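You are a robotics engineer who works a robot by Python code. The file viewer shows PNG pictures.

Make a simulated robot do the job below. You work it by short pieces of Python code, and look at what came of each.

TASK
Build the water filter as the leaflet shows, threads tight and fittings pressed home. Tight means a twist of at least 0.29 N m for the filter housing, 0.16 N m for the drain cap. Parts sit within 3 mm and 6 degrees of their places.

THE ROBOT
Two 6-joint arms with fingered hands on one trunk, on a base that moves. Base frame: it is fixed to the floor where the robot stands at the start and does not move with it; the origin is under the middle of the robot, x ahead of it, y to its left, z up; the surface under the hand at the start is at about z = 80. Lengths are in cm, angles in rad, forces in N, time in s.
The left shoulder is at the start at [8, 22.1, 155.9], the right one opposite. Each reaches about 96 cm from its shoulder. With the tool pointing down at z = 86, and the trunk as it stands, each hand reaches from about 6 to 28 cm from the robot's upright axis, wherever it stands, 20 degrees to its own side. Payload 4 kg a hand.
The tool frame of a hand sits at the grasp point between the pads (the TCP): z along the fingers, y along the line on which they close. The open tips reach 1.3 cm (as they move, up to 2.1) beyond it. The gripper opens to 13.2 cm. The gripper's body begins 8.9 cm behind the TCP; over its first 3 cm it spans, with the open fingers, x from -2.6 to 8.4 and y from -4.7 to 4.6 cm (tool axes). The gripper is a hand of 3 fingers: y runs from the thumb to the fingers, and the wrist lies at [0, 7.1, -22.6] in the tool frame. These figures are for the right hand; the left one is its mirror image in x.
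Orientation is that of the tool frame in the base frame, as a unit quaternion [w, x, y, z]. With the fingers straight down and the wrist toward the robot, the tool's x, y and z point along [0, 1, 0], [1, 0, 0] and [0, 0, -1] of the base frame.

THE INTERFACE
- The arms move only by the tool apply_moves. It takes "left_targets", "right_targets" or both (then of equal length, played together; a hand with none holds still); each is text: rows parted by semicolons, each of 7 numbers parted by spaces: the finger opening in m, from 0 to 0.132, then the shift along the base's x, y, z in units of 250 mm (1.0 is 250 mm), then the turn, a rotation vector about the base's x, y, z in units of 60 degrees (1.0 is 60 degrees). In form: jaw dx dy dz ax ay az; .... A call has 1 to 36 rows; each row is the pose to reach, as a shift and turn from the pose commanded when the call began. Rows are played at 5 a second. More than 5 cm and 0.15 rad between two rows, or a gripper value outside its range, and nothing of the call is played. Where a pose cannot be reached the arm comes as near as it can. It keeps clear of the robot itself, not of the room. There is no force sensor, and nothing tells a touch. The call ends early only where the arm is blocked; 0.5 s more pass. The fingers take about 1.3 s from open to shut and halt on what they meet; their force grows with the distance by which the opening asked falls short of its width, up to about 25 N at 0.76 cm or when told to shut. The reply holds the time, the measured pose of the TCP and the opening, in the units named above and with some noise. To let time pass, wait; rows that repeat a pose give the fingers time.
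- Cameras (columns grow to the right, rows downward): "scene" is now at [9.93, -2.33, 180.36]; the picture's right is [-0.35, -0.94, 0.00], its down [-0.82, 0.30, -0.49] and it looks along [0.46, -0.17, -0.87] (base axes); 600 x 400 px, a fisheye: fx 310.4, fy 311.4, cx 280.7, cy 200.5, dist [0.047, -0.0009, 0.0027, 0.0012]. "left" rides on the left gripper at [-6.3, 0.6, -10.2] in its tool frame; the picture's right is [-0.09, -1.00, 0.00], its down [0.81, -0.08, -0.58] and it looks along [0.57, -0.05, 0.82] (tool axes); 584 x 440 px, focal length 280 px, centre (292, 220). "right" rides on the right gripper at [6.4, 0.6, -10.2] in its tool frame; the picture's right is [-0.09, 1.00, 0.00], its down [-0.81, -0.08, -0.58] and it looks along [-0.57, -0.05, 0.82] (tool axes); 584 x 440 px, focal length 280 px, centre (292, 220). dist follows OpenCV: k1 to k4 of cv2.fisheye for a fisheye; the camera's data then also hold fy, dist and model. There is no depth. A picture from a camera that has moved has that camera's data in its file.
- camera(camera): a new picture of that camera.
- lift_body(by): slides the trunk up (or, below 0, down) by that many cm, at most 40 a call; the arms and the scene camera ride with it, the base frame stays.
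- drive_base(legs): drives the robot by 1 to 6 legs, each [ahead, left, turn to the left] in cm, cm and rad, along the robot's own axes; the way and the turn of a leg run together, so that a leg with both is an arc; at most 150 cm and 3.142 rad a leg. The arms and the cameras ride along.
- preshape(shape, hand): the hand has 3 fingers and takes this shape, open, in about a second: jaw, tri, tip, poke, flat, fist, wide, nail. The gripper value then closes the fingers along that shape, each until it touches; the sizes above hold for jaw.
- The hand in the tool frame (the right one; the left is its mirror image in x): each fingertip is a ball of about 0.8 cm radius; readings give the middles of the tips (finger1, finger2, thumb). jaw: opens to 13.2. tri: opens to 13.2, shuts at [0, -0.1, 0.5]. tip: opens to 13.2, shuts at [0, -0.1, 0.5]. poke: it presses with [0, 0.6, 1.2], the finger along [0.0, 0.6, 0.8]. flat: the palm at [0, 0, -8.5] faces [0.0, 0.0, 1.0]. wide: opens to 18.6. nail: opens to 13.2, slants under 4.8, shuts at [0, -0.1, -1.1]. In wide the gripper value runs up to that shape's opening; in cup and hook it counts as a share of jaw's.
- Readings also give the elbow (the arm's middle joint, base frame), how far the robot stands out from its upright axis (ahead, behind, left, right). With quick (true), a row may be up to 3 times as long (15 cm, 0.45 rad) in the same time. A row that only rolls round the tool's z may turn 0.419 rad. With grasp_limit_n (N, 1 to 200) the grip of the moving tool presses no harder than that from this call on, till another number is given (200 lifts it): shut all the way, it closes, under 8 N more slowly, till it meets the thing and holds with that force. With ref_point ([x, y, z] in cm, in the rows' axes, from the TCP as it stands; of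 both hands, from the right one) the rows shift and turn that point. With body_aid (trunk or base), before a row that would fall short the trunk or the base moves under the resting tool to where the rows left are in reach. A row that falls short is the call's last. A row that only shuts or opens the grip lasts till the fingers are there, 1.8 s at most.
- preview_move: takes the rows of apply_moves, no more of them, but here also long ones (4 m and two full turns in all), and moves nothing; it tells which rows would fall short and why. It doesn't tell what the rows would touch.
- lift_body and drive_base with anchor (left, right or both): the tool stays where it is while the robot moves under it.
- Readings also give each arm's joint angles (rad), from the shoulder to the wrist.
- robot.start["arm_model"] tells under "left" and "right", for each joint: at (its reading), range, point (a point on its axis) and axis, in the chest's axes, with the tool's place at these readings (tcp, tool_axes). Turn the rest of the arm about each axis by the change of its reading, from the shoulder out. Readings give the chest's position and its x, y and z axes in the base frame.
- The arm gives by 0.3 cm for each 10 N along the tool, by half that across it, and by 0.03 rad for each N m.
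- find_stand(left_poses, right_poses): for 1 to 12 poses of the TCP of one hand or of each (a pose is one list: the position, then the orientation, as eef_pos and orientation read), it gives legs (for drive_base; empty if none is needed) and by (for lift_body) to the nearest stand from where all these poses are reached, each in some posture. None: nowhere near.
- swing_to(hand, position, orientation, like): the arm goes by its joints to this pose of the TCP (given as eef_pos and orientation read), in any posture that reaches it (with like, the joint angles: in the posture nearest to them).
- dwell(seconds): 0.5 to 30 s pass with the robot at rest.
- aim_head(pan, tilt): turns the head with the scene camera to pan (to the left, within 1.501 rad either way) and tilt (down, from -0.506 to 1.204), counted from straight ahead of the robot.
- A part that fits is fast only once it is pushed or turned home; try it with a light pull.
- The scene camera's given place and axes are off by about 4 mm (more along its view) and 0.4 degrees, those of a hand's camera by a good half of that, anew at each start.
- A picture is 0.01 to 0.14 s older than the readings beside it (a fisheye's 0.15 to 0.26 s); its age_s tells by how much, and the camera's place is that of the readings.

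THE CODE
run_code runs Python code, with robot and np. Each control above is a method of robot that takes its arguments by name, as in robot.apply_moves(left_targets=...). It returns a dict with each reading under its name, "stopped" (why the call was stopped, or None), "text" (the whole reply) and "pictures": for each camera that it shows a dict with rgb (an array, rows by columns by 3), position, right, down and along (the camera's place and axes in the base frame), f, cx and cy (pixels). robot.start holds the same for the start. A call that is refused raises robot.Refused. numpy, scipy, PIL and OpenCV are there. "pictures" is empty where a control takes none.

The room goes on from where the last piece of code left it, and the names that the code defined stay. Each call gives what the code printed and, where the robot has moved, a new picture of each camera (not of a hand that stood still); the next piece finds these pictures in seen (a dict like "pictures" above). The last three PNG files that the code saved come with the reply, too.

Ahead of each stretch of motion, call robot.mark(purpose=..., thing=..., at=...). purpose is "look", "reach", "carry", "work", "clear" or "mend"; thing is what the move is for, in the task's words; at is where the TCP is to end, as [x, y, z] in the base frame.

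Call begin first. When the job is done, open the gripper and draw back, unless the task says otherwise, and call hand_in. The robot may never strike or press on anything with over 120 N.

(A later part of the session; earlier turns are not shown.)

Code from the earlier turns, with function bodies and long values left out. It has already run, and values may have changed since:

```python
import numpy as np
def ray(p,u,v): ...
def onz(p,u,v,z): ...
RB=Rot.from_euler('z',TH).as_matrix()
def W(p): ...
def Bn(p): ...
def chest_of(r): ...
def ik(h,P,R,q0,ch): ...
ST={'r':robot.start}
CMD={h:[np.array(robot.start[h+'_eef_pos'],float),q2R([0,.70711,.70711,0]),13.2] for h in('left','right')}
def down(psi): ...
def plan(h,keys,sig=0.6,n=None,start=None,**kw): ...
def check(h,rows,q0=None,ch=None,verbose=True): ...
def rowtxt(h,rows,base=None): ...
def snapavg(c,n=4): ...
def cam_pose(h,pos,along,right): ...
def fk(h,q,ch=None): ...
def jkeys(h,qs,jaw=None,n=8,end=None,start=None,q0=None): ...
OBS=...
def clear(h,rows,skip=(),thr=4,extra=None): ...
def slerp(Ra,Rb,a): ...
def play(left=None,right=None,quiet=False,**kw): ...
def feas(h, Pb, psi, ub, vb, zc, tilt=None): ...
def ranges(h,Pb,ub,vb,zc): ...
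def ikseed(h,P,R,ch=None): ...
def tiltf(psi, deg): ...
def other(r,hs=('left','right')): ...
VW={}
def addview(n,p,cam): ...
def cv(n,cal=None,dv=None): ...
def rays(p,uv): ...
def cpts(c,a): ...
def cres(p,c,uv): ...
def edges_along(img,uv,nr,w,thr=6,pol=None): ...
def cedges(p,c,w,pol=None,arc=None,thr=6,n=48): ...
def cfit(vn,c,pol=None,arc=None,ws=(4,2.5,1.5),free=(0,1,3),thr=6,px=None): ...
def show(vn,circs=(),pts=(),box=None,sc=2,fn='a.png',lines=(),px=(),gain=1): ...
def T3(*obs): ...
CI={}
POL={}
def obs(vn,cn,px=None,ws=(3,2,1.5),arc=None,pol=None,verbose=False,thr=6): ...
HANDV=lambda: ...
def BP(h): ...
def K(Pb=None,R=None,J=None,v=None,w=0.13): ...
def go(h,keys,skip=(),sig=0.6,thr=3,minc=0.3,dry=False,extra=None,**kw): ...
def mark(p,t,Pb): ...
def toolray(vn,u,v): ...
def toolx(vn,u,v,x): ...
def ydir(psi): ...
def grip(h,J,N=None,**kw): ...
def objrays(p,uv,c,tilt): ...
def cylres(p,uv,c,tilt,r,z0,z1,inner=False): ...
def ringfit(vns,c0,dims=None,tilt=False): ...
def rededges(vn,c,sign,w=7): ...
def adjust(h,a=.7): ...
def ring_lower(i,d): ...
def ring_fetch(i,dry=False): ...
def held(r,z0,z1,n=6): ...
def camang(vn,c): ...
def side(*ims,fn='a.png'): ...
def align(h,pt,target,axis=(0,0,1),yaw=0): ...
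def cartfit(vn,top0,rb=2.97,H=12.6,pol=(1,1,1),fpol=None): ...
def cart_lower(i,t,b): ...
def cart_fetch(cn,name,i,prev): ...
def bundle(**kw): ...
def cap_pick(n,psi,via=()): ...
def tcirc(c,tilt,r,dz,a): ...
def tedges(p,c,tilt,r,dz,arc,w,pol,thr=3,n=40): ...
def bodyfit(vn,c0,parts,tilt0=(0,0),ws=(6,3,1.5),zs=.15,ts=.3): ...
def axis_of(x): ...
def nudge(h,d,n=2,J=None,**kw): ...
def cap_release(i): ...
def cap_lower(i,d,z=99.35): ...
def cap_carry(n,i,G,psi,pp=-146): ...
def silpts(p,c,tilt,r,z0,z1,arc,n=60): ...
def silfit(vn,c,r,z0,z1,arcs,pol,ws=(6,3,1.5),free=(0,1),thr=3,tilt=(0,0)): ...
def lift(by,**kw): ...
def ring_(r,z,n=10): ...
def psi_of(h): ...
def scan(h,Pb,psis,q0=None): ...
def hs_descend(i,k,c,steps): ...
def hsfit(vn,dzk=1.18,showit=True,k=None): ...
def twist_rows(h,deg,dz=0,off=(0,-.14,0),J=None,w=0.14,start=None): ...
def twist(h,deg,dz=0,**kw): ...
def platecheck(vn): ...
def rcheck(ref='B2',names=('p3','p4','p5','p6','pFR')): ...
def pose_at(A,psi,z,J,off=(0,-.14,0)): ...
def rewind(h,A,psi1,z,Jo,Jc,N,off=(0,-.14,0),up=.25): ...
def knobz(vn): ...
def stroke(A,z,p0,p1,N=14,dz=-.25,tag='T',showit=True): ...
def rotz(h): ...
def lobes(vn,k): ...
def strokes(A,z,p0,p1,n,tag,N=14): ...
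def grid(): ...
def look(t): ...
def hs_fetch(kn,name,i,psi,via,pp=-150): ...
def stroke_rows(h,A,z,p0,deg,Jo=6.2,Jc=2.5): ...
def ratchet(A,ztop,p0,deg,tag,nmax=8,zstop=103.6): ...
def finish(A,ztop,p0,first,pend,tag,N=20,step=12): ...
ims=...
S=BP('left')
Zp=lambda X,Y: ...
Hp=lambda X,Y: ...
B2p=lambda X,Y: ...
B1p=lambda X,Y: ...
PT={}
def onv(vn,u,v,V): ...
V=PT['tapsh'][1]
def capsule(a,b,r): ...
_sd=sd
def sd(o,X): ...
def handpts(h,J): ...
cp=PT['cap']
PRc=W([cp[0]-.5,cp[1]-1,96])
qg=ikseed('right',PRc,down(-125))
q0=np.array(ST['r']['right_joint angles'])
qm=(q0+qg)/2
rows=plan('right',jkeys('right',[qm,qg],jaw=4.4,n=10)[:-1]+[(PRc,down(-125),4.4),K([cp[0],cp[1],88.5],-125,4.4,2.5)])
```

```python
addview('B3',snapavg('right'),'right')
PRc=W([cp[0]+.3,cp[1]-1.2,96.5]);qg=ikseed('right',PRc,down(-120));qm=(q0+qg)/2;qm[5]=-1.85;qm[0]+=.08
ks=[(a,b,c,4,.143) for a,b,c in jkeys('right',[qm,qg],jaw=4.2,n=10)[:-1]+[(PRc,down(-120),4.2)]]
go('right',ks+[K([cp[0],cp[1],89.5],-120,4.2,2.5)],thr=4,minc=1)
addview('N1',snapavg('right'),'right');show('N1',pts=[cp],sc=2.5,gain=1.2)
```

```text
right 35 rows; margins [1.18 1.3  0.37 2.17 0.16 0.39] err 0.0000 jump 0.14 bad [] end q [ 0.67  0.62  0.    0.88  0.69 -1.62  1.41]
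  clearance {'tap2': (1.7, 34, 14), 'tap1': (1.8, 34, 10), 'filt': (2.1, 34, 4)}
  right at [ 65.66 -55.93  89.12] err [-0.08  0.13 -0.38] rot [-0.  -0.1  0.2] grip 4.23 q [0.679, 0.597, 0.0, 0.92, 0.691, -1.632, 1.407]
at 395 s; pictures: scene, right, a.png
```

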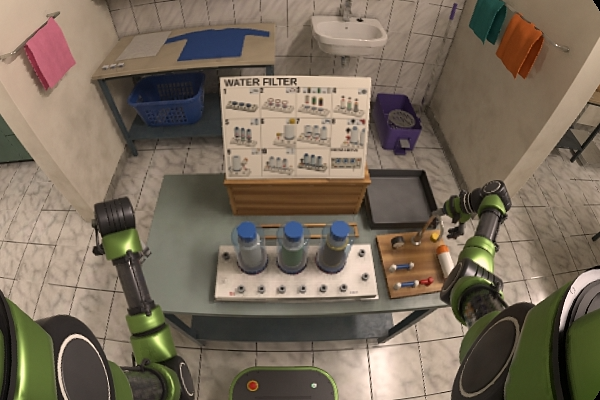

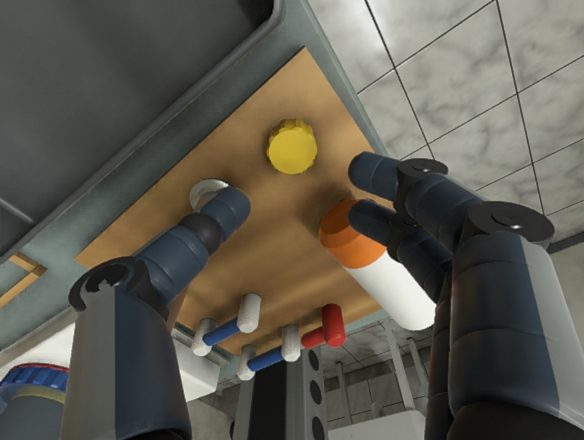

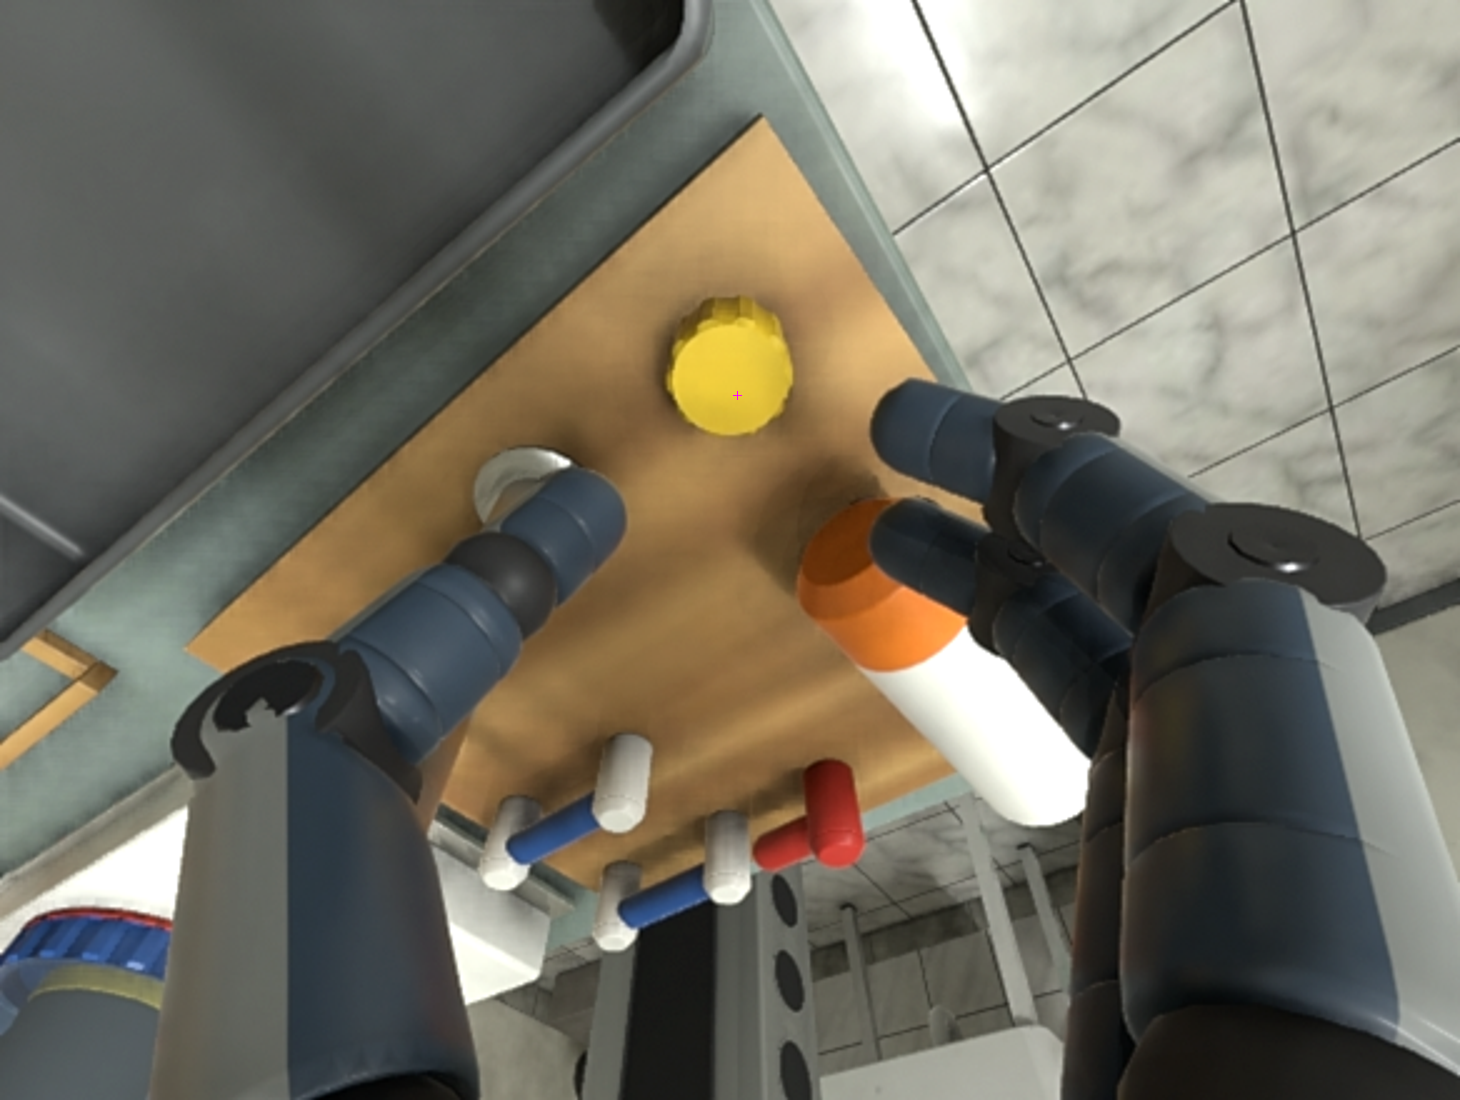

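```python
Np=lambda X,Y:('N1',(X+.5)/2.5-.5,(Y+.5)/2.5-.5)
X,e=T3(Np(731,379),B2p(556,688),Hp(867,968));print(X,e)
CI['dc']=np.r_[X,1.3];POL['dc']=(-1,-1,.5)
obs('N1','dc',ws=(4,2,1.5),verbose=True);obs('B2','dc',ws=(3,2,1.5),verbose=True);obs('Hs3','dc',ws=(3,2,1.5),verbose=True)
for n in('p4','p5','p6','pFR'):obs('B2',n,ws=(3,2,1.5))
for n in('p5','p6'):obs('Hs3',n,ws=(3,2,1.5))
obs('Hs3','pFR',ws=(3,2,1.5));obs('Hs3','pBR',ws=(3,2,1.5));obs('B1','p6',ws=(4,2,1.5))
bundle(verbose=['dc'])
for n,o in dict(elbow=(B2p(887,217),B1p(780,277),Np(838,850)),jAr=(B2p(1066,254),B1p(908,302),Np(728,893)),jAl=(B2p(1282,302),B1p(1056,334),Np(614,940)),jBr=(B2p(1011,476),B1p(863,443),Np(619,818)),jBl=(B2p(1211,514),Hp(1191,452),Np(502,878)),boardBR=(B2p(445,742),Np(764,117))).items():
    X,e=T3(*o);PT[n]=X;print(n,X,np.round(np.abs(e).max(),1))
```

```text
[ 66.014 -56.143  84.006] [array([1.2, 1. ]), array([-0.3,  1. ]), array([ 0.5, -1. ])]
N1 dc [ 66.13 -56.12  84.01   1.41] 33 0.31
B2 dc [ 65.89 -56.15  84.01   1.36] 48 0.23
Hs3 dc [ 66.21 -56.42  84.01   1.34] 40 0.19
reject Hs3 p5 [ 49.48 -15.29  85.71   0.51] 0 9
reject Hs3 p6 [ 49.45 -21.29  85.71   0.51] 0 9
right [-0.29 -0.08  0.03] [-0.25  0.05  0.02] sd [0.03 0.09 0.13] [0.06 0.05 0.05]
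left [-0.18  0.14 -0.02] [-0.    0.23 -0.26] sd [0.05 0.09 0.13] [0.07 0.07 0.06]
  dc [ 66.08 -56.08  84.04   1.39] sd [0.04 0.04 0.17] 3
worst [(0.31, ('N1', 'dc')), (0.29, ('VL2', 'k2')), (0.29, ('V2', 'r1')), (0.27, ('R0', 'r3'))]
elbow [ 50.126 -49.51   85.244] 0.5
jAr [ 49.814 -44.629  85.1  ] 1.0
jAl [ 49.48  -38.646  85.043] 0.8
jBr [ 55.731 -44.265  85.002] 1.2
jBl [ 55.4   -38.248  85.017] 0.9
boardBR [ 69.727 -59.503  82.299] 0.0
at 395 s; pictures: none, as the robot has not moved
```

```python
adjust('right',.8);c=CI['dc'];G=np.array([c[0],c[1],83.72])-.15*ydir(-120)
go('right',[K(G+[0,0,2.5],-120,3.9,2),K(G,-120,3.9,1)],skip=('board','bench'),minc=.2)
addview('N2',snapavg('right'),'right');print(cfit('N2',c,pol=POL['dc'],ws=(6,3,1.5))[::2])
grip('right',1.0,N=14);print(ST['r']['right_fingertips'])
addview('N3',snapavg('right'),'right')
```

```text
right 6 rows; margins [1.2  1.43 0.47 2.16 0.41 1.61] err 0.0000 jump 0.09 bad [] end q [ 0.67  0.73  0.    0.51  0.7  -1.41  1.24]
  clearance {'tap1': (1.8, 0, 10), 'tap2': (1.5, 0, 14), 'filt': (1.0, 5, 5), 'tray': (2.9, 5, 9)}
  right at [ 66.07 -56.07  83.81] err [-0.09 -0.12  0.09] rot [ 0.1 -0.4  0.1] grip 3.85 q [0.674, 0.695, 0.0, 0.583, 0.698, -1.443, 1.257]
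(array([ 66.05 , -56.026,  84.036,   1.324]), np.float64(0.25075591356252774))
  right at [ 66.05 -56.05  83.79] err [-0.11 -0.1   0.07] rot [-0.  -0.2  0.2] grip 2.18 q [0.674, 0.695, 0.0, 0.583, 0.698, -1.443, 1.257]
[[1.32, 1.63, 0.42], [-1.18, 1.76, 0.51], [0.08, -1.67, 0.22]]
at 398 s; pictures: scene, right
```

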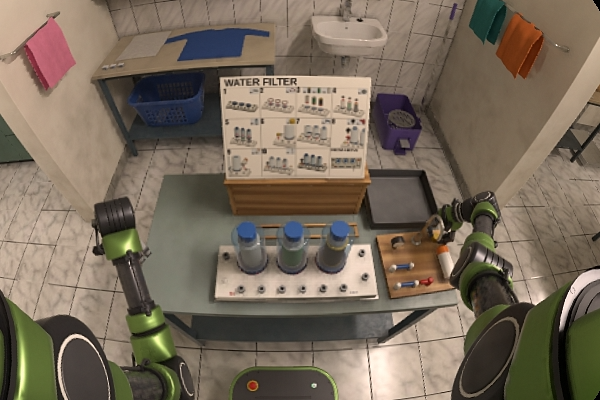

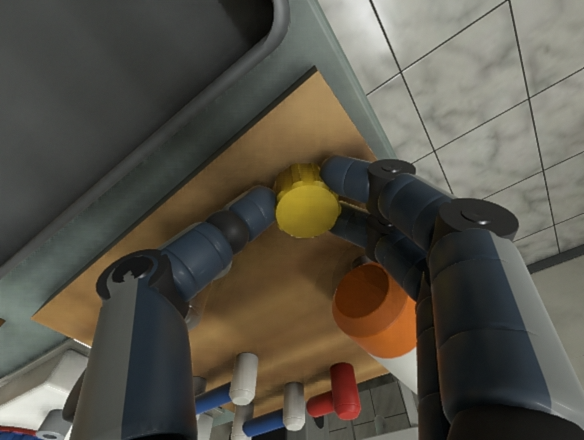

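```python
NP=np.array([52.28,14.03,85.47]);ch=chest_of(ST['r'])
Pa=G+[.3,-1.2,11];qa,_=ik('right',W(Pa),down(-120),ST['r']['right_joint angles'],ch)
Pd=np.array([47,14.5,95]);qd=ikseed('right',W(Pd),down(150));print(qa,qd)
qb=np.array([.80,.22,0,1.55,.35,-1.8,.75]);qc=np.array([.1,-.22,0,1.85,-.15,-1.55,-.45]);qc2=np.array([-.6,-.05,0,1.72,-.55,-1.62,-1.2])
ks=[K(G+[0,0,2.5],-120,None,1.5),K(Pa,-120)]+[(a,b,c_,4.3,.143) for a,b,c_ in jkeys('right',[qb,qc,qc2,qd],n=8,start=(W(Pa),down(-120),1.0),q0=qa)]+[K([NP[0]-.5,NP[1],91.5],172),K([NP[0]+.1,NP[1],89],175,None,2)]
rows=go('right',ks,dry=True,thr=6,skip=('board','bench','tray'));print([np.round(Bn(x[0]),0).tolist() for x in rows[::3]])
for z in(86,):print(scan('right',[NP[0],NP[1],z],range(180,0,-15),q0=qd))
for p in(185,175,120,60,30,20,10):print(p,end='');clear('right',[(W([NP[0],NP[1],85.9]),down(p),4)],skip=('plate','bench','head1'),thr=4)
```

```text
[ 0.679  0.644  0.     0.996  0.696 -1.729  1.491] [-1.067  0.329  0.     1.51  -0.717 -1.784 -1.737]
right 45 rows; margins [0.82 0.94 0.52 2.16 0.21 0.94] err 0.0002 jump 0.15 bad [] end q [-0.95  0.3   0.    1.37 -0.61 -1.32 -2.06]
  clearance {'tap1': (1.9, 0, 14), 'tap2': (-1.8, 11, 15), 'filt': (0.4, 11, 8), 'tap3': (-0.5, 15, 6), 'elb': (5.0, 14, 10), 'jA': (3.1, 18, 10), 'jB': (0.3, 18, 9), 'gauge': (0.5, 17, 0), 'plate': (-0.5, 26, 8), 'H3': (-4.4, 26, 5), 'head3': (-1.1, 28, 8), 'H3k': (-2.4, 27, 4), 'spig3': (-1.2, 27, 4), 'H2': (-1.7, 31, 4), 'head2': (-0.8, 31, 4), 'spig2': (1.7, 31, 4), 'H2k': (0.5, 31, 4), 'H1': (-0.0, 37, 10), 'head1': (3.1, 35, 4), 'spig1': (4.9, 35, 4), 'H1k': (2.2, 37, 10)}
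[[66.0, -56.0, 84.0], [66.0, -57.0, 91.0], [62.0, -60.0, 92.0], [55.0, -61.0, 91.0], [58.0, -55.0, 89.0], [60.0, -47.0, 88.0], [60.0, -39.0, 87.0], [58.0, -32.0, 86.0], [57.0, -25.0, 86.0], [57.0, -18.0, 85.0], [55.0, -12.0, 85.0], [53.0, -5.0, 86.0], [51.0, 5.0, 90.0], [48.0, 14.0, 94.0], [52.0, 14.0, 91.0]]
[(180, 0.8, 4), (165, 0.66, 4), (150, 0.51, 4), (135, 0.37, 4), (120, 0.25, 4), (105, 0.15, 4), (90, 0.08, 4), (75, 0.03, 4), (60, 0.02, 4), (45, 0.02, 4), (30, 0.02, 4), (15, 0.05, 4)]
185  clearance {'H1': (0.2, 0, 15), 'H1k': (2.4, 0, 15)}
175  clearance {'H1': (1.4, 0, 15), 'H1k': (3.6, 0, 15)}
120  clearance {'H1': (-0.1, 0, 10), 'H1k': (2.1, 0, 10)}
60  clearance {'H1': (2.8, 0, 14)}
30  clearance {'H1': (2.3, 0, 17)}
20  clearance {'H1': (1.7, 0, 17), 'H1k': (3.6, 0, 18)}
10  clearance {'H1': (1.2, 0, 17), 'H1k': (2.6, 0, 18)}
at 398 s; pictures: none, as the robot has not moved
```

```python
def autokeys(h,wps,q0=None,lim=1.9,ch=None):
    q=np.array(q0 if q0 is not None else ST['r'][h+'_joint angles']);ch=ch or chest_of(ST['r']);ks=[];tl=[]
    for w in wps:
        Pb,psi=w[:2]
        for t in range(0,70,2):
            R=tiltf(psi,t);qn,e=ik(h,W(Pb),R,q,ch)
            if abs(qn[5])<lim and e<1e-3:break
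        q=qn;tl.append(t);ks.append((W(Pb),R,w[2] if len(w)>2 else None,w[3] if len(w)>3 else 4.3,.143))
    print('tilts',tl);return ks
wps=[(G+[.5,-1.5,11],-120),([65,-62,103],-103),([53,-59,105],-68),([45,-40,103],-22),([43,-17,100],28),([44,3,97],76),([49,13.5,93],100)]
ks=[K(G+[0,0,2.5],-120,None,1.5)]+autokeys('right',wps)+[K([NP[0],NP[1],89.3],106,None,2)]
rows=go('right',ks,dry=True,thr=6,skip=('board','bench','tray'))
for p in(110,105,100,10,0):print(p,end='');clear('right',[(W([NP[0],NP[1],85.9]),down(p),3.6)],skip=('plate','bench','head1'),thr=4)
```

```text
tilts [0, 40, 56, 50, 44, 46, 34]
right 42 rows; margins [0.92 0.58 0.04 2.17 0.05 1.53] err 0.0002 jump 0.17 bad [] end q [-0.95  0.56  0.    0.98 -0.58 -1.95 -1.02]
  clearance {'tap1': (1.9, 0, 14), 'tap2': (2.0, 2, 14), 'filt': (0.9, 0, 5), 'tap3': (5.5, 12, 10), 'H1': (0.6, 37, 14), 'H1k': (2.8, 38, 14), 'plate': (4.0, 41, 0), 'head1': (5.5, 41, 8)}
110  clearance {'H1': (0.4, 0, 10), 'H1k': (2.6, 0, 10)}
105  clearance {'H1': (0.6, 0, 10), 'H1k': (2.8, 0, 10)}
100  clearance {'H1': (1.0, 0, 10), 'H1k': (3.2, 0, 10)}
10  clearance {'H1': (1.2, 0, 17), 'H1k': (2.6, 0, 18)}
0  clearance {'H1': (0.7, 0, 17), 'H1k': (1.6, 0, 18)}
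at 398 s; pictures: none, as the robot has not moved
```

```python
ch0=chest_of(ST['r']);ch1=(ch0[0]+[0,0,1.6],ch0[1]);q=np.array([-.95,.56,0,.98,-.58,-1.95,-1.02]);out=[]
for p in range(105,0,-10):
    q,e=ik('right',W([NP[0],NP[1],86]),down(p),q,ch1);out.append((p,round(q[3],2),round(q[5],2)))
print(out)
mark('carry','drain cap',[NP[0],NP[1],86])
if min(o[1] for o in out)>.3:
    lift(1.6)
    wps=[(G+[.5,-1.5,11.5],-120),([65,-62,103],-103),([54,-59,105],-68),([46,-40,103],-22),([44,-17,100],28),([44,5,96],76),([48.5,16,92.5],100)]
    ks=[K(G+[0,0,3.5],-120,None,2)]+autokeys('right',wps)+[K([NP[0],NP[1]+.1,89.3],103,None,2)]
    go('right',ks,thr=4,skip=('board','bench','tray'),minc=.7)
    addview('N4',snapavg('right'),'right');show('N4',pts=[NP],box=(200,80,420,270),sc=5)
```

```text
[(105, np.float64(0.75), np.float64(-1.8)), (95, np.float64(0.66), np.float64(-1.85)), (85, np.float64(0.58), np.float64(-1.87)), (75, np.float64(0.49), np.float64(-1.88)), (65, np.float64(0.41), np.float64(-1.88)), (55, np.float64(0.34), np.float64(-1.87)), (45, np.float64(0.33), np.float64(-1.86)), (35, np.float64(0.38), np.float64(-1.87)), (25, np.float64(0.45), np.float64(-1.88)), (15, np.float64(0.54), np.float64(-1.88)), (5, np.float64(0.62), np.float64(-1.86))]
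stopped None {} base [7.39, -5.76, -0.363] chest [  9.268  -3.147 147.92 ]
  left at [ 54.08  36.06 102.52] err [ 0.01  0.17 -0.16] rot [ 0.2  0.1 -0. ] grip 3.88 q [0.342, -0.01, 0.0, 2.133, -0.387, -1.525, -2.62]
  right at [ 66.02 -56.05  85.41] err [-0.11 -0.1   0.07] rot [-0.  -0.2  0.2] grip 2.12 q [0.674, 0.688, 0.0, 0.599, 0.696, -1.452, 1.262]
tilts [0, 34, 54, 48, 42, 42, 26]
right 39 rows; margins [0.92 0.62 0.1  2.17 0.05 1.55] err 0.0001 jump 0.18 bad [] end q [-0.94  0.58  0.    0.9  -0.55 -1.93 -0.94]
  clearance {'tap1': (1.9, 0, 14), 'tap2': (1.9, 1, 14), 'filt': (1.4, 0, 5), 'H1': (1.1, 38, 10), 'H1k': (3.3, 38, 10), 'plate': (4.0, 38, 0)}
  EXTRA {'right hand out of reach, approached as far as the arm can': "row 20 (row 20: the arm would meet the robot's body; short by 3.8 cm and 0.14 rad)"}
STOPPED: None
  right at [ 46.17 -39.9  103.18] err [ 0.49 -3.65  0.67] rot [ 0.2 -0.6 -8.3] grip 2.04 q [0.504, -0.412, 0.0, 2.436, 0.017, -1.89, -0.117]
at 404 s; pictures: scene, right, left, a.png
```

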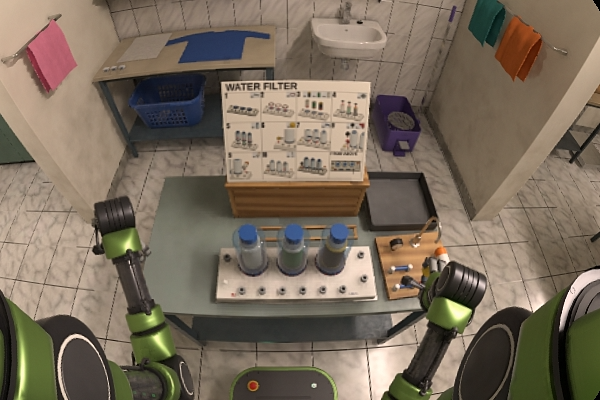

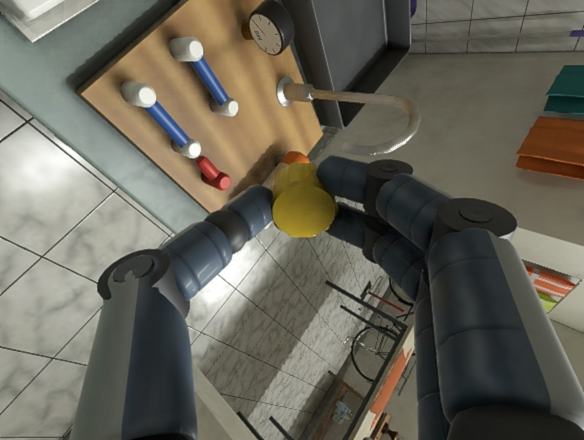

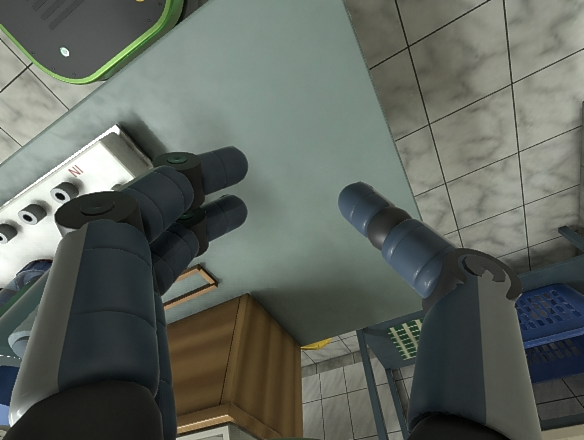

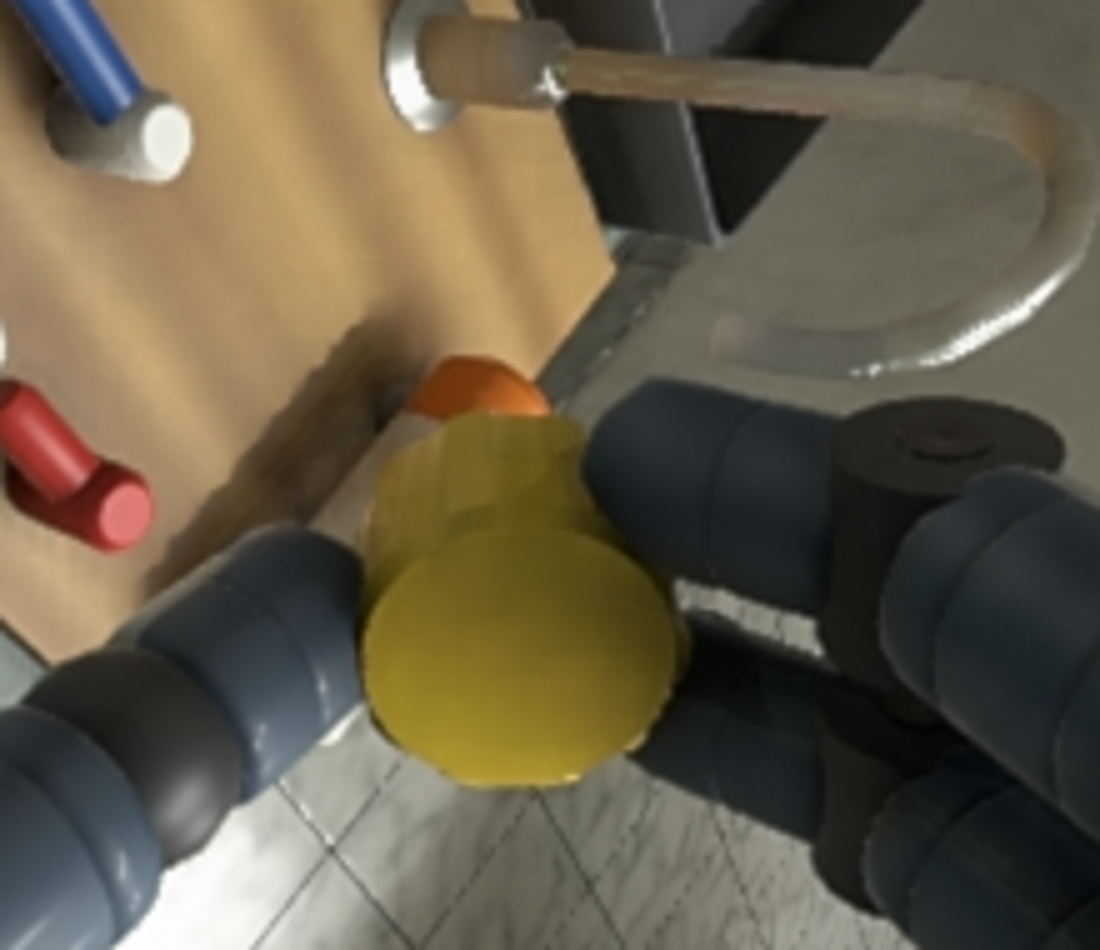

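```python
VW['B4']=VW.pop('N4')
def preview(h,rows):
    ok=True;base=CMD[h]
    if len(rows)>36:rows=[rows[i] for i in np.linspace(0,len(rows)-1,36).round().astype(int)]
    t=robot.preview_move(**{h+'_targets':rowtxt(h,rows)})['text'].split('\n')[0]
    if 'every row is in reach' not in t:print('PREVIEW:',t);return False
    return True
def go(h,keys,skip=(),sig=0.6,thr=3,minc=0.3,dry=False,extra=None,pv=False,**kw):
    rows=plan(h,keys,sig=sig);q,mm,bad=check(h,rows);c=clear(h,rows,skip=skip,thr=thr,extra=extra)
    ok=preview(h,rows) if pv else True
    if dry:return rows
    if bad or not ok or any(x[0]<minc for x in c.values()):print('NOT PLAYED');return False
    return play(**{h:rows},**kw)
CMD['right'][2]=1.0
wps=[([54,-34,108.5],-8),([57,-18,109],25),([55,2,108.5],62),([50,16,103],90),([49,16.5,94],100)]
ks=autokeys('right',wps)+[K([NP[0],NP[1]+.1,89.3],103,None,2)]
if go('right',ks,thr=4,skip=('board','bench','tray'),minc=.7,pv=True):
    addview('N4',snapavg('right'),'right');show('N4',pts=[NP],box=(200,80,420,270),sc=5)
```

```text
tilts [56, 58, 60, 50, 30]
right 24 rows; margins [0.93 0.76 0.12 2.32 0.07 2.03] err 0.0001 jump 0.14 bad [] end q [-0.94  0.58  0.    0.9  -0.55 -1.92 -0.94]
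  clearance {'H3k': (3.1, 7, 8), 'H2k': (3.1, 9, 8), 'H1k': (3.0, 12, 8), 'H1': (1.1, 23, 10), 'plate': (4.0, 23, 0)}
  right at [52.37 14.13 89.19] err [ 0.09  0.   -0.11] rot [ 0.4  0.2 -0.1] grip 2.11 q [-0.942, 0.564, 0.0, 0.93, -0.545, -1.932, -0.944]
at 410 s; pictures: scene, right, a.png
```

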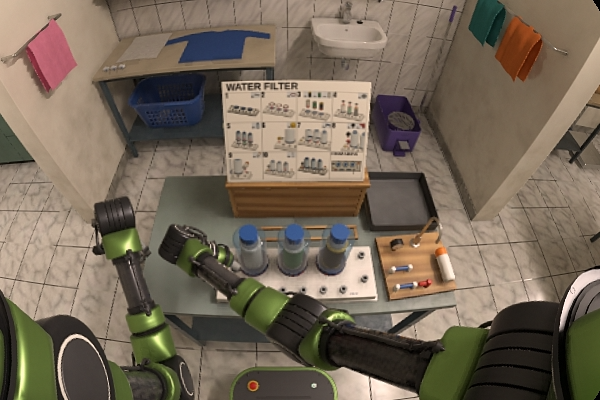

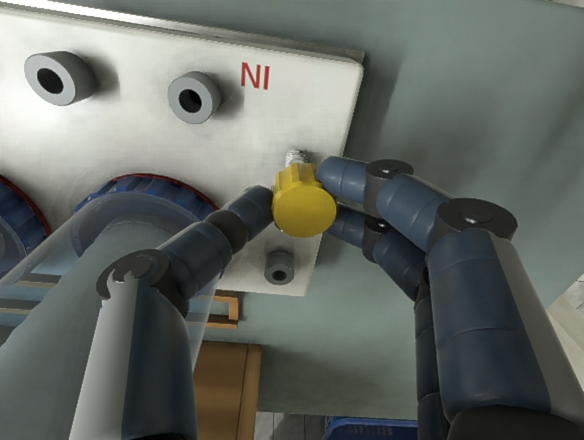

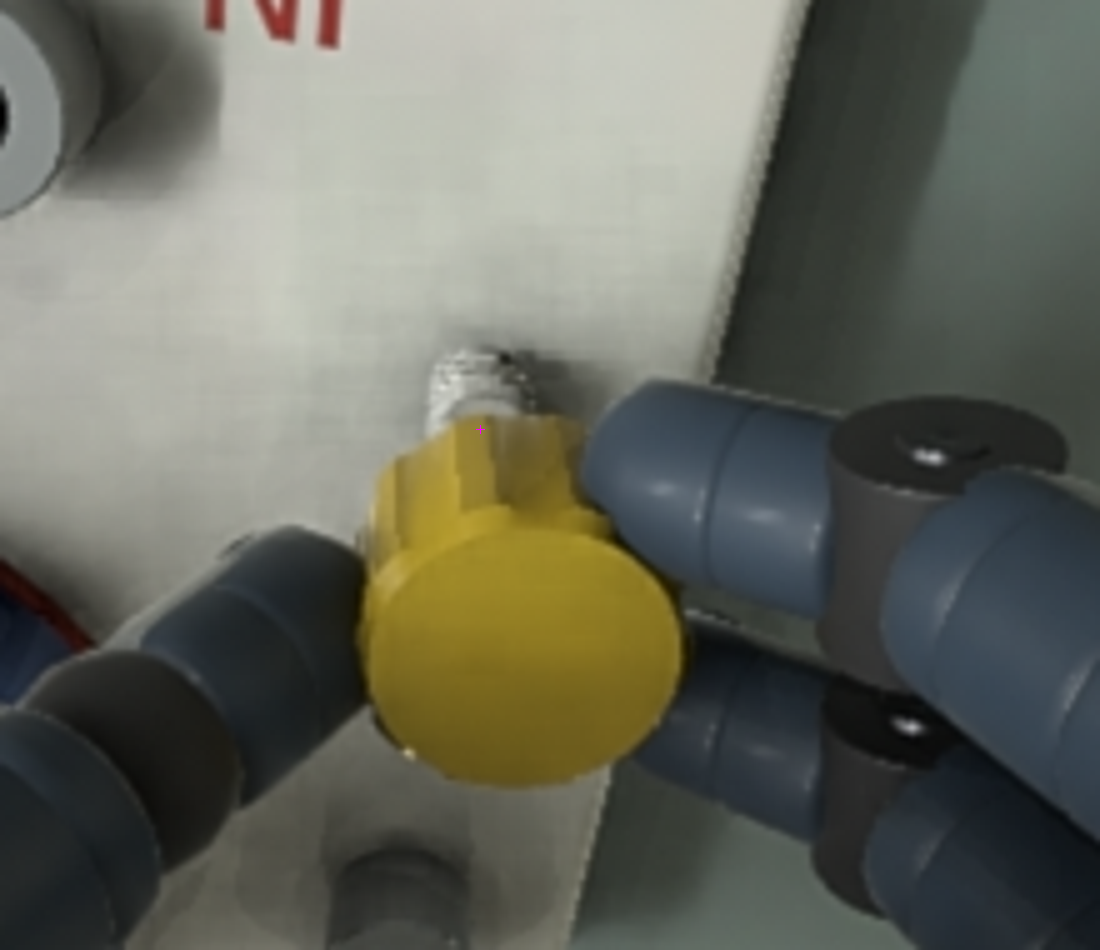

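```python
for n in('p1','p2','pBL'):obs('N4',n,ws=(5,2,1.5),verbose=True)
bundle(verbose=['p1','pBL'])
def dcfit(vn,dz=.25):
    P,R=VW[vn]['tool'];Pm=Bn(P);yd=RB.T@R[:,1]
    t,E,r=cfit(vn,np.r_[Pm[:2]+.3*yd[:2],Pm[2]+dz,1.32],ws=(4,2,1.5),thr=1.5,free=(0,1,2),arc=(camang(vn,Pm)+60,camang(vn,Pm)+300),pol=(-1,-1,.5))
    b,E2=silfit(vn,np.r_[t[:2],t[2]],1.37,-1.9,-1.6,[(-80,25)],(-1,-1,2),ws=(4,2,1.5))
    print(vn,'top',np.round(t,2),round(r,2),len(E),'foot',np.round(b,2),'tcp',np.round(Pm,2));return t,b,E,E2
r2=dcfit('N2');r4=dcfit('N4')
print('nipple foot',cfit('N4',np.r_[NP[:2],84.0,.65],arc=(camang('N4',NP)-85,camang('N4',NP)+85),free=(0,1),thr=2,ws=(3,2))[::2])
side(show('N2',[r2[0]],px=r2[2:],box=(260,140,350,250),sc=8,fn=None),show('N4',[r4[0],np.r_[NP,.5],np.r_[NP[:2],84,.65]],px=r4[2:],box=(260,140,350,250),sc=8,fn=None))
```

```text
N4 p1 [49.68  8.76 85.7   0.51] 48 0.08
N4 p2 [49.66  2.75 85.69  0.51] 48 0.12
N4 pBL [60.44 14.03 85.7   0.5 ] 48 0.08
right [-0.29 -0.09  0.03] [-0.25  0.03  0.03] sd [0.03 0.09 0.13] [0.05 0.05 0.05]
left [-0.18  0.15 -0.01] [ 0.    0.22 -0.25] sd [0.05 0.09 0.13] [0.07 0.07 0.06]
  p1 [49.59  8.74 85.7   0.51] sd [0.03 0.03 0.16] 3
  pBL [60.34 14.   85.7   0.51] sd [0.03 0.03 0.15] 8
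worst [(0.31, ('N1', 'dc')), (0.29, ('VL2', 'k2')), (0.29, ('V2', 'r1')), (0.27, ('R0', 'r3'))]
 sil N2 [ 66.1  -56.08  84.07] 25 med 0.58
N2 top [ 66.08 -56.04  84.07   1.32] 0.2 42 foot [ 66.1  -56.08  84.07] tcp [ 66.07 -56.07  83.81]
 sil N4 [52.36 14.32 89.58] 14 med 0.43
N4 top [52.4  14.32 89.58  1.32] 0.23 28 foot [52.36 14.32 89.58] tcp [52.37 14.13 89.19]
nipple foot (array([52.554, 14.078, 84.   ,  0.65 ]), np.float64(0.3443471890466027))
at 410 s; pictures: a.png
```

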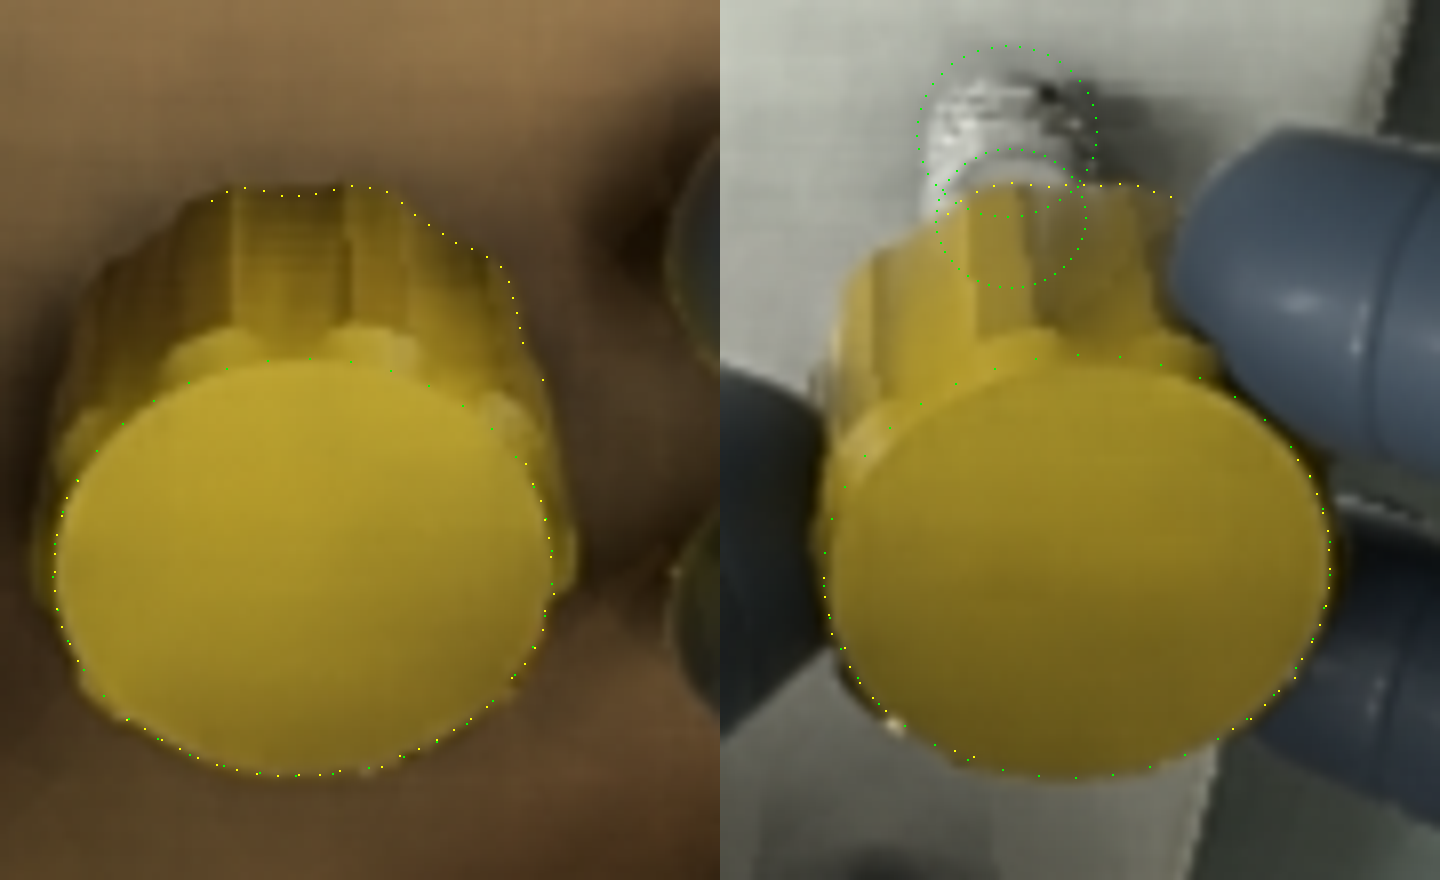

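```python
NP=np.array([52.35,14.01,85.47])
T=BP('right')+[-.05,-.33,0]
go('right',[K([T[0],T[1],87.9],103,None,.7),K([T[0],T[1],86.6],103,None,.4)],skip=('plate','bench','head1'),minc=.5)
addview('N5',snapavg('right'),'right');r5=dcfit('N5');platecheck('N5');print(ST['r']['right_fingertips'])
show('N5',[np.r_[NP[:2],84,1.4]],box=(240,120,370,260),sc=6)
```

```text
right 8 rows; margins [0.93 1.57 0.76 2.32 0.08 2.06] err 0.0002 jump 0.03 bad [] end q [-0.94  0.59  0.    0.8  -0.53 -1.85 -0.89]
  clearance {'H1': (1.0, 7, 10)}
  right at [52.29 13.91 86.4 ] err [ 0.06  0.11 -0.2 ] rot [ 0.4  0.1 -0.1] grip 2.13 q [-0.942, 0.576, 0.0, 0.829, -0.529, -1.855, -0.895]
 sil N5 [52.53 14.2  86.26] 9 med 0.13
N5 top [52.71 14.16 86.26  1.32] 0.32 31 foot [52.53 14.2  86.26] tcp [52.29 13.91 86.4 ]
  plate shift {'p1': [0.0, -0.08]}
[[1.16, 1.57, 0.43], [-1.19, 1.74, 0.36], [0.1, -1.7, 0.27]]
at 412 s; pictures: scene, right, a.png
```

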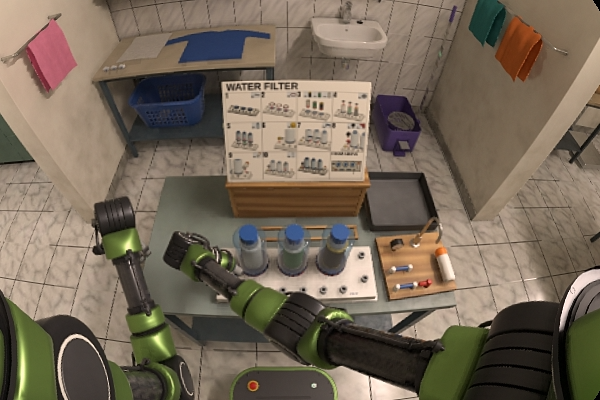

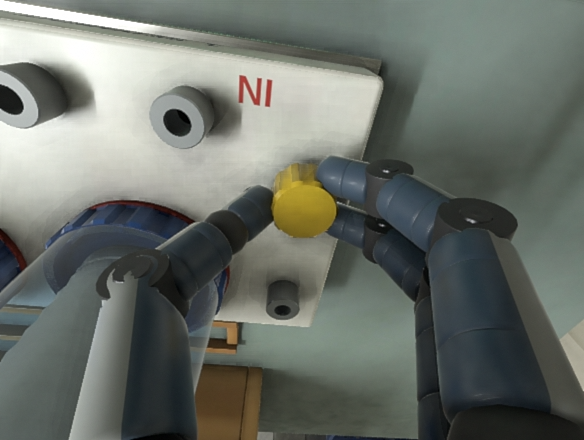

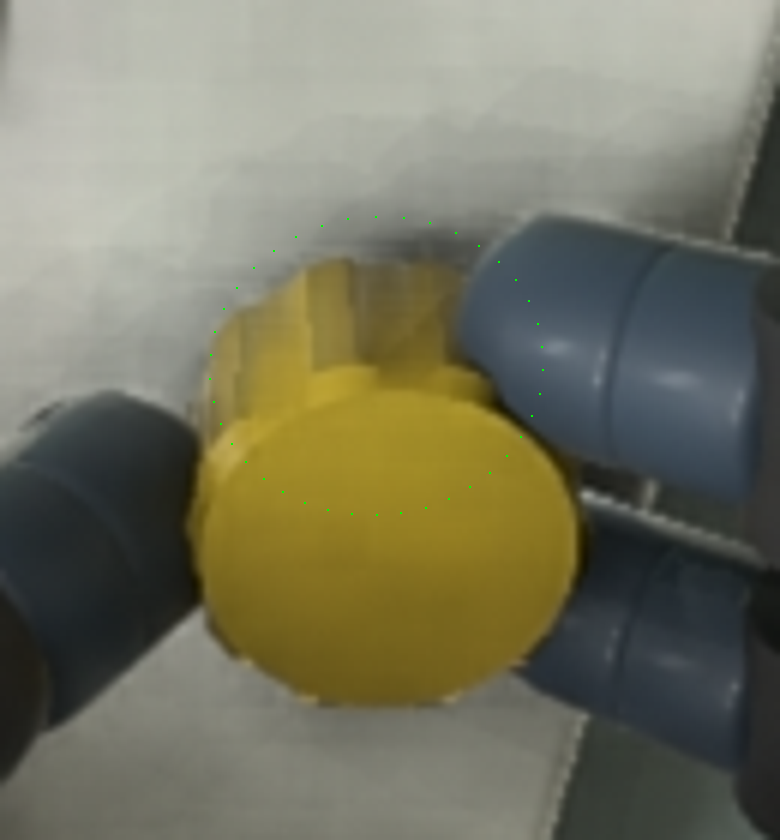

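```python
nudge('right',[0.03,-.05,-.45],n=3)
addview('N6',snapavg('right'),'right');show('N6',[np.r_[NP[:2],84,1.4]],box=(240,120,370,260),sc=4)
```

```text
right at [52.28 13.94 86.08] err [ 0.02  0.19 -0.07] rot [0.4 0.1 0.1] grip 2.15 q [-0.941, 0.578, 0.0, 0.819, -0.527, -1.843, -0.892]
at 412 s; pictures: scene, a.png
```

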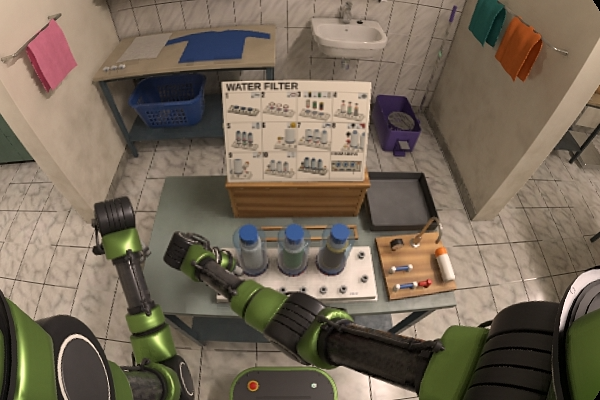

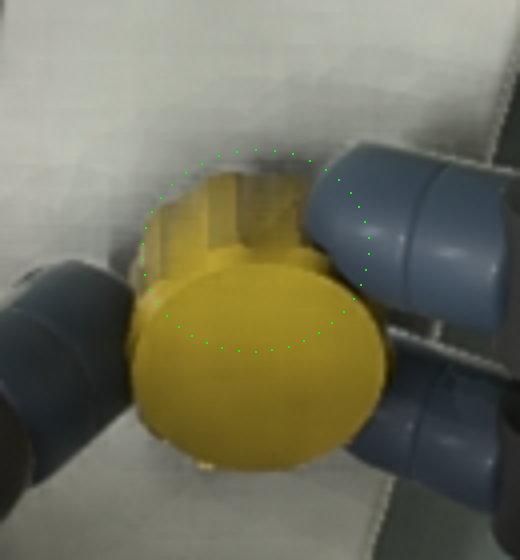

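```python
mark('work','drain cap',BP('right'))
OFFD=(0,.22,0)
P0,R0_,J0=CMD['right'];st=(P0+W([.04,0,-.18]),R0_,J0)
rows=[st]+twist_rows('right',-91,dz=-.05,off=OFFD,start=st)
q,mm,bad=check('right',rows);clear('right',rows,skip=('plate','bench','head1'))
if not bad and preview('right',rows):
    play(right=rows)
    addview('N7',snapavg('right'),'right');platecheck('N7');print(ST['r']['right_fingertips'])
    side(show('N6',box=(240,120,370,260),sc=4,fn=None),show('N7',[np.r_[NP[:2],84,1.4]],box=(240,120,370,260),sc=4,fn=None))
```

```text
right 14 rows; margins [0.93 1.39 0.42 2.33 0.09 2.12] err 0.0000 jump 0.12 bad [] end q [-0.77  0.68  0.    0.61  0.37 -1.9   0.56]
  clearance {'H1': (0.9, 0, 10), 'H1k': (2.7, 13, 18)}
  right at [52.22 14.02 86.19] err [0.18 0.1  0.27] rot [ 0.4 -0.6  0.5] grip 2.23 q [-0.777, 0.654, 0.0, 0.682, 0.365, -1.92, 0.571]
  plate shift {}
[[1.16, 1.57, 0.43], [-1.19, 1.74, 0.36], [0.1, -1.7, 0.27]]
at 416 s; pictures: scene, right, a.png
```

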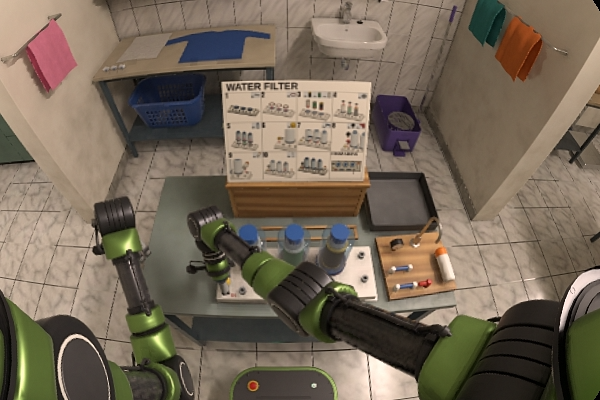

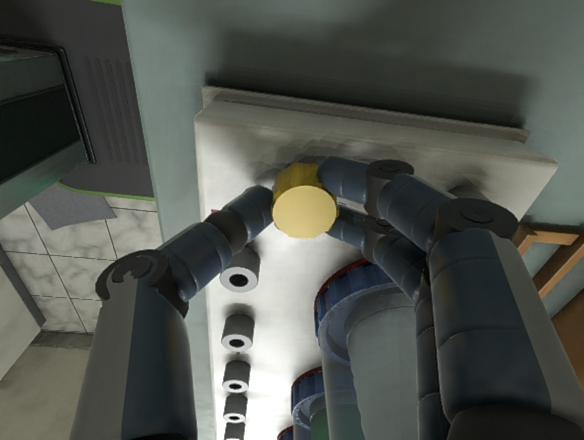

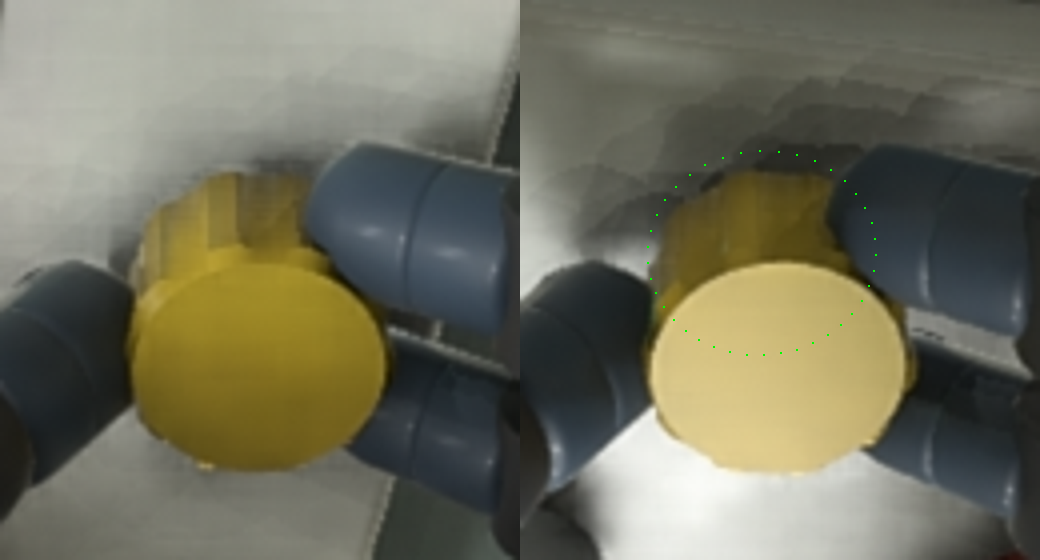

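```python
AD=np.array([52.26,13.92])
def dstroke(z,tag,N=14,deg=90,p0=102):
    rows=stroke_rows('right',AD,z,p0,deg,Jo=3.7,Jc=1.0);q,mm,bad=check('right',rows,verbose=False);c=clear('right',rows,skip=('plate','bench','head1'),thr=.6)
    if bad:print('NOT PLAYED',mm);return
    play(right=rows,grasp_limit_n=N);addview(tag,snapavg('right'),'right')
    P,R=VW[tag]['tool'];Pm=Bn(P)
    t,E,r=cfit(tag,np.r_[Pm[:2]+.15*ydir(p0-deg)[:2],Pm[2]+.25,1.30],ws=(5,2,1.5),free=(0,1,2),pol=(-1,-1,-1));print('  top',np.round(t,2),len(E),round(r,2),ST['r']['right_fingertips'])
    ims.append(show(tag,box=(260,150,350,245),sc=3.5,fn=None,gain=1.5))
print(cfit('N7',np.r_[52.4,14.1,86.45,1.30],ws=(5,2,1.5),free=(0,1,2),pol=(-1,-1,-1))[::2])
ims=[show('N7',box=(260,150,350,245),sc=3.5,fn=None,gain=1.5)]
dstroke(86.2,'O1');side(*ims)
```

```text
(array([52.408, 14.127, 86.749,  1.3  ]), np.float64(0.2008154558790825))
  clearance {}
  right at [52.11 14.09 85.98] err [-0.15  0.17 -0.04] rot [ 0.  -0.2  0.2] grip 2.23 q [-0.775, 0.668, 0.0, 0.651, 0.368, -1.911, 0.571]
  top [52.32 14.09 86.63  1.3 ] 31 0.11 [[1.22, 1.7, 0.35], [-1.17, 1.73, 0.45], [0.0, -1.83, 0.28]]
at 421 s; pictures: scene, a.png
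```

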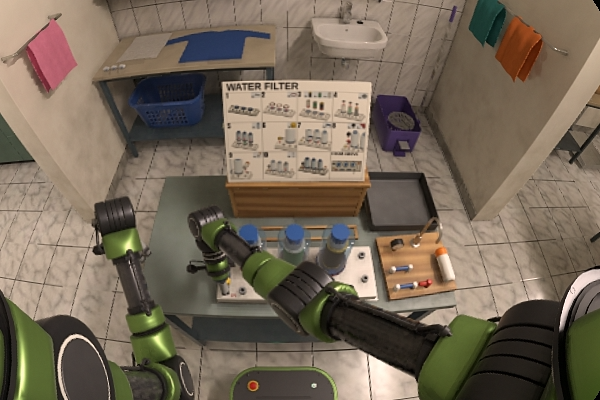

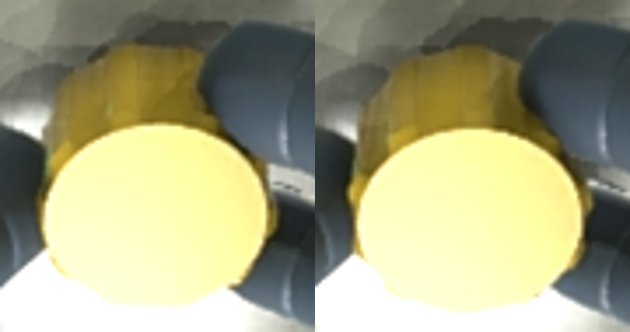

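```python
dstroke(86.15,'O2')
if rotz('right')<.6:dstroke(86.08,'O3')
side(*ims)
```

```text
clearance {}
  right at [52.16 14.17 85.74] err [-0.1   0.25 -0.23] rot [-0.2 -0.3  0.4] grip 2.13 q [-0.777, 0.672, 0.0, 0.641, 0.361, -1.906, 0.569]
  top [52.33 14.44 86.81  1.3 ] 12 0.34 [[1.32, 1.63, 0.44], [-1.17, 1.73, 0.45], [0.0, -1.83, 0.28]]
  clearance {}
  right at [52.18 14.15 85.79] err [-0.08  0.23 -0.11] rot [0.  0.  0.1] grip 2.31 q [-0.775, 0.675, 0.0, 0.63, 0.368, -1.899, 0.567]
  top [52.35 14.16 86.58  1.3 ] 32 0.12 [[1.16, 1.72, 0.43], [-1.28, 1.67, 0.44], [0.0, -1.83, 0.28]]
at 432 s; pictures: scene, a.png
```

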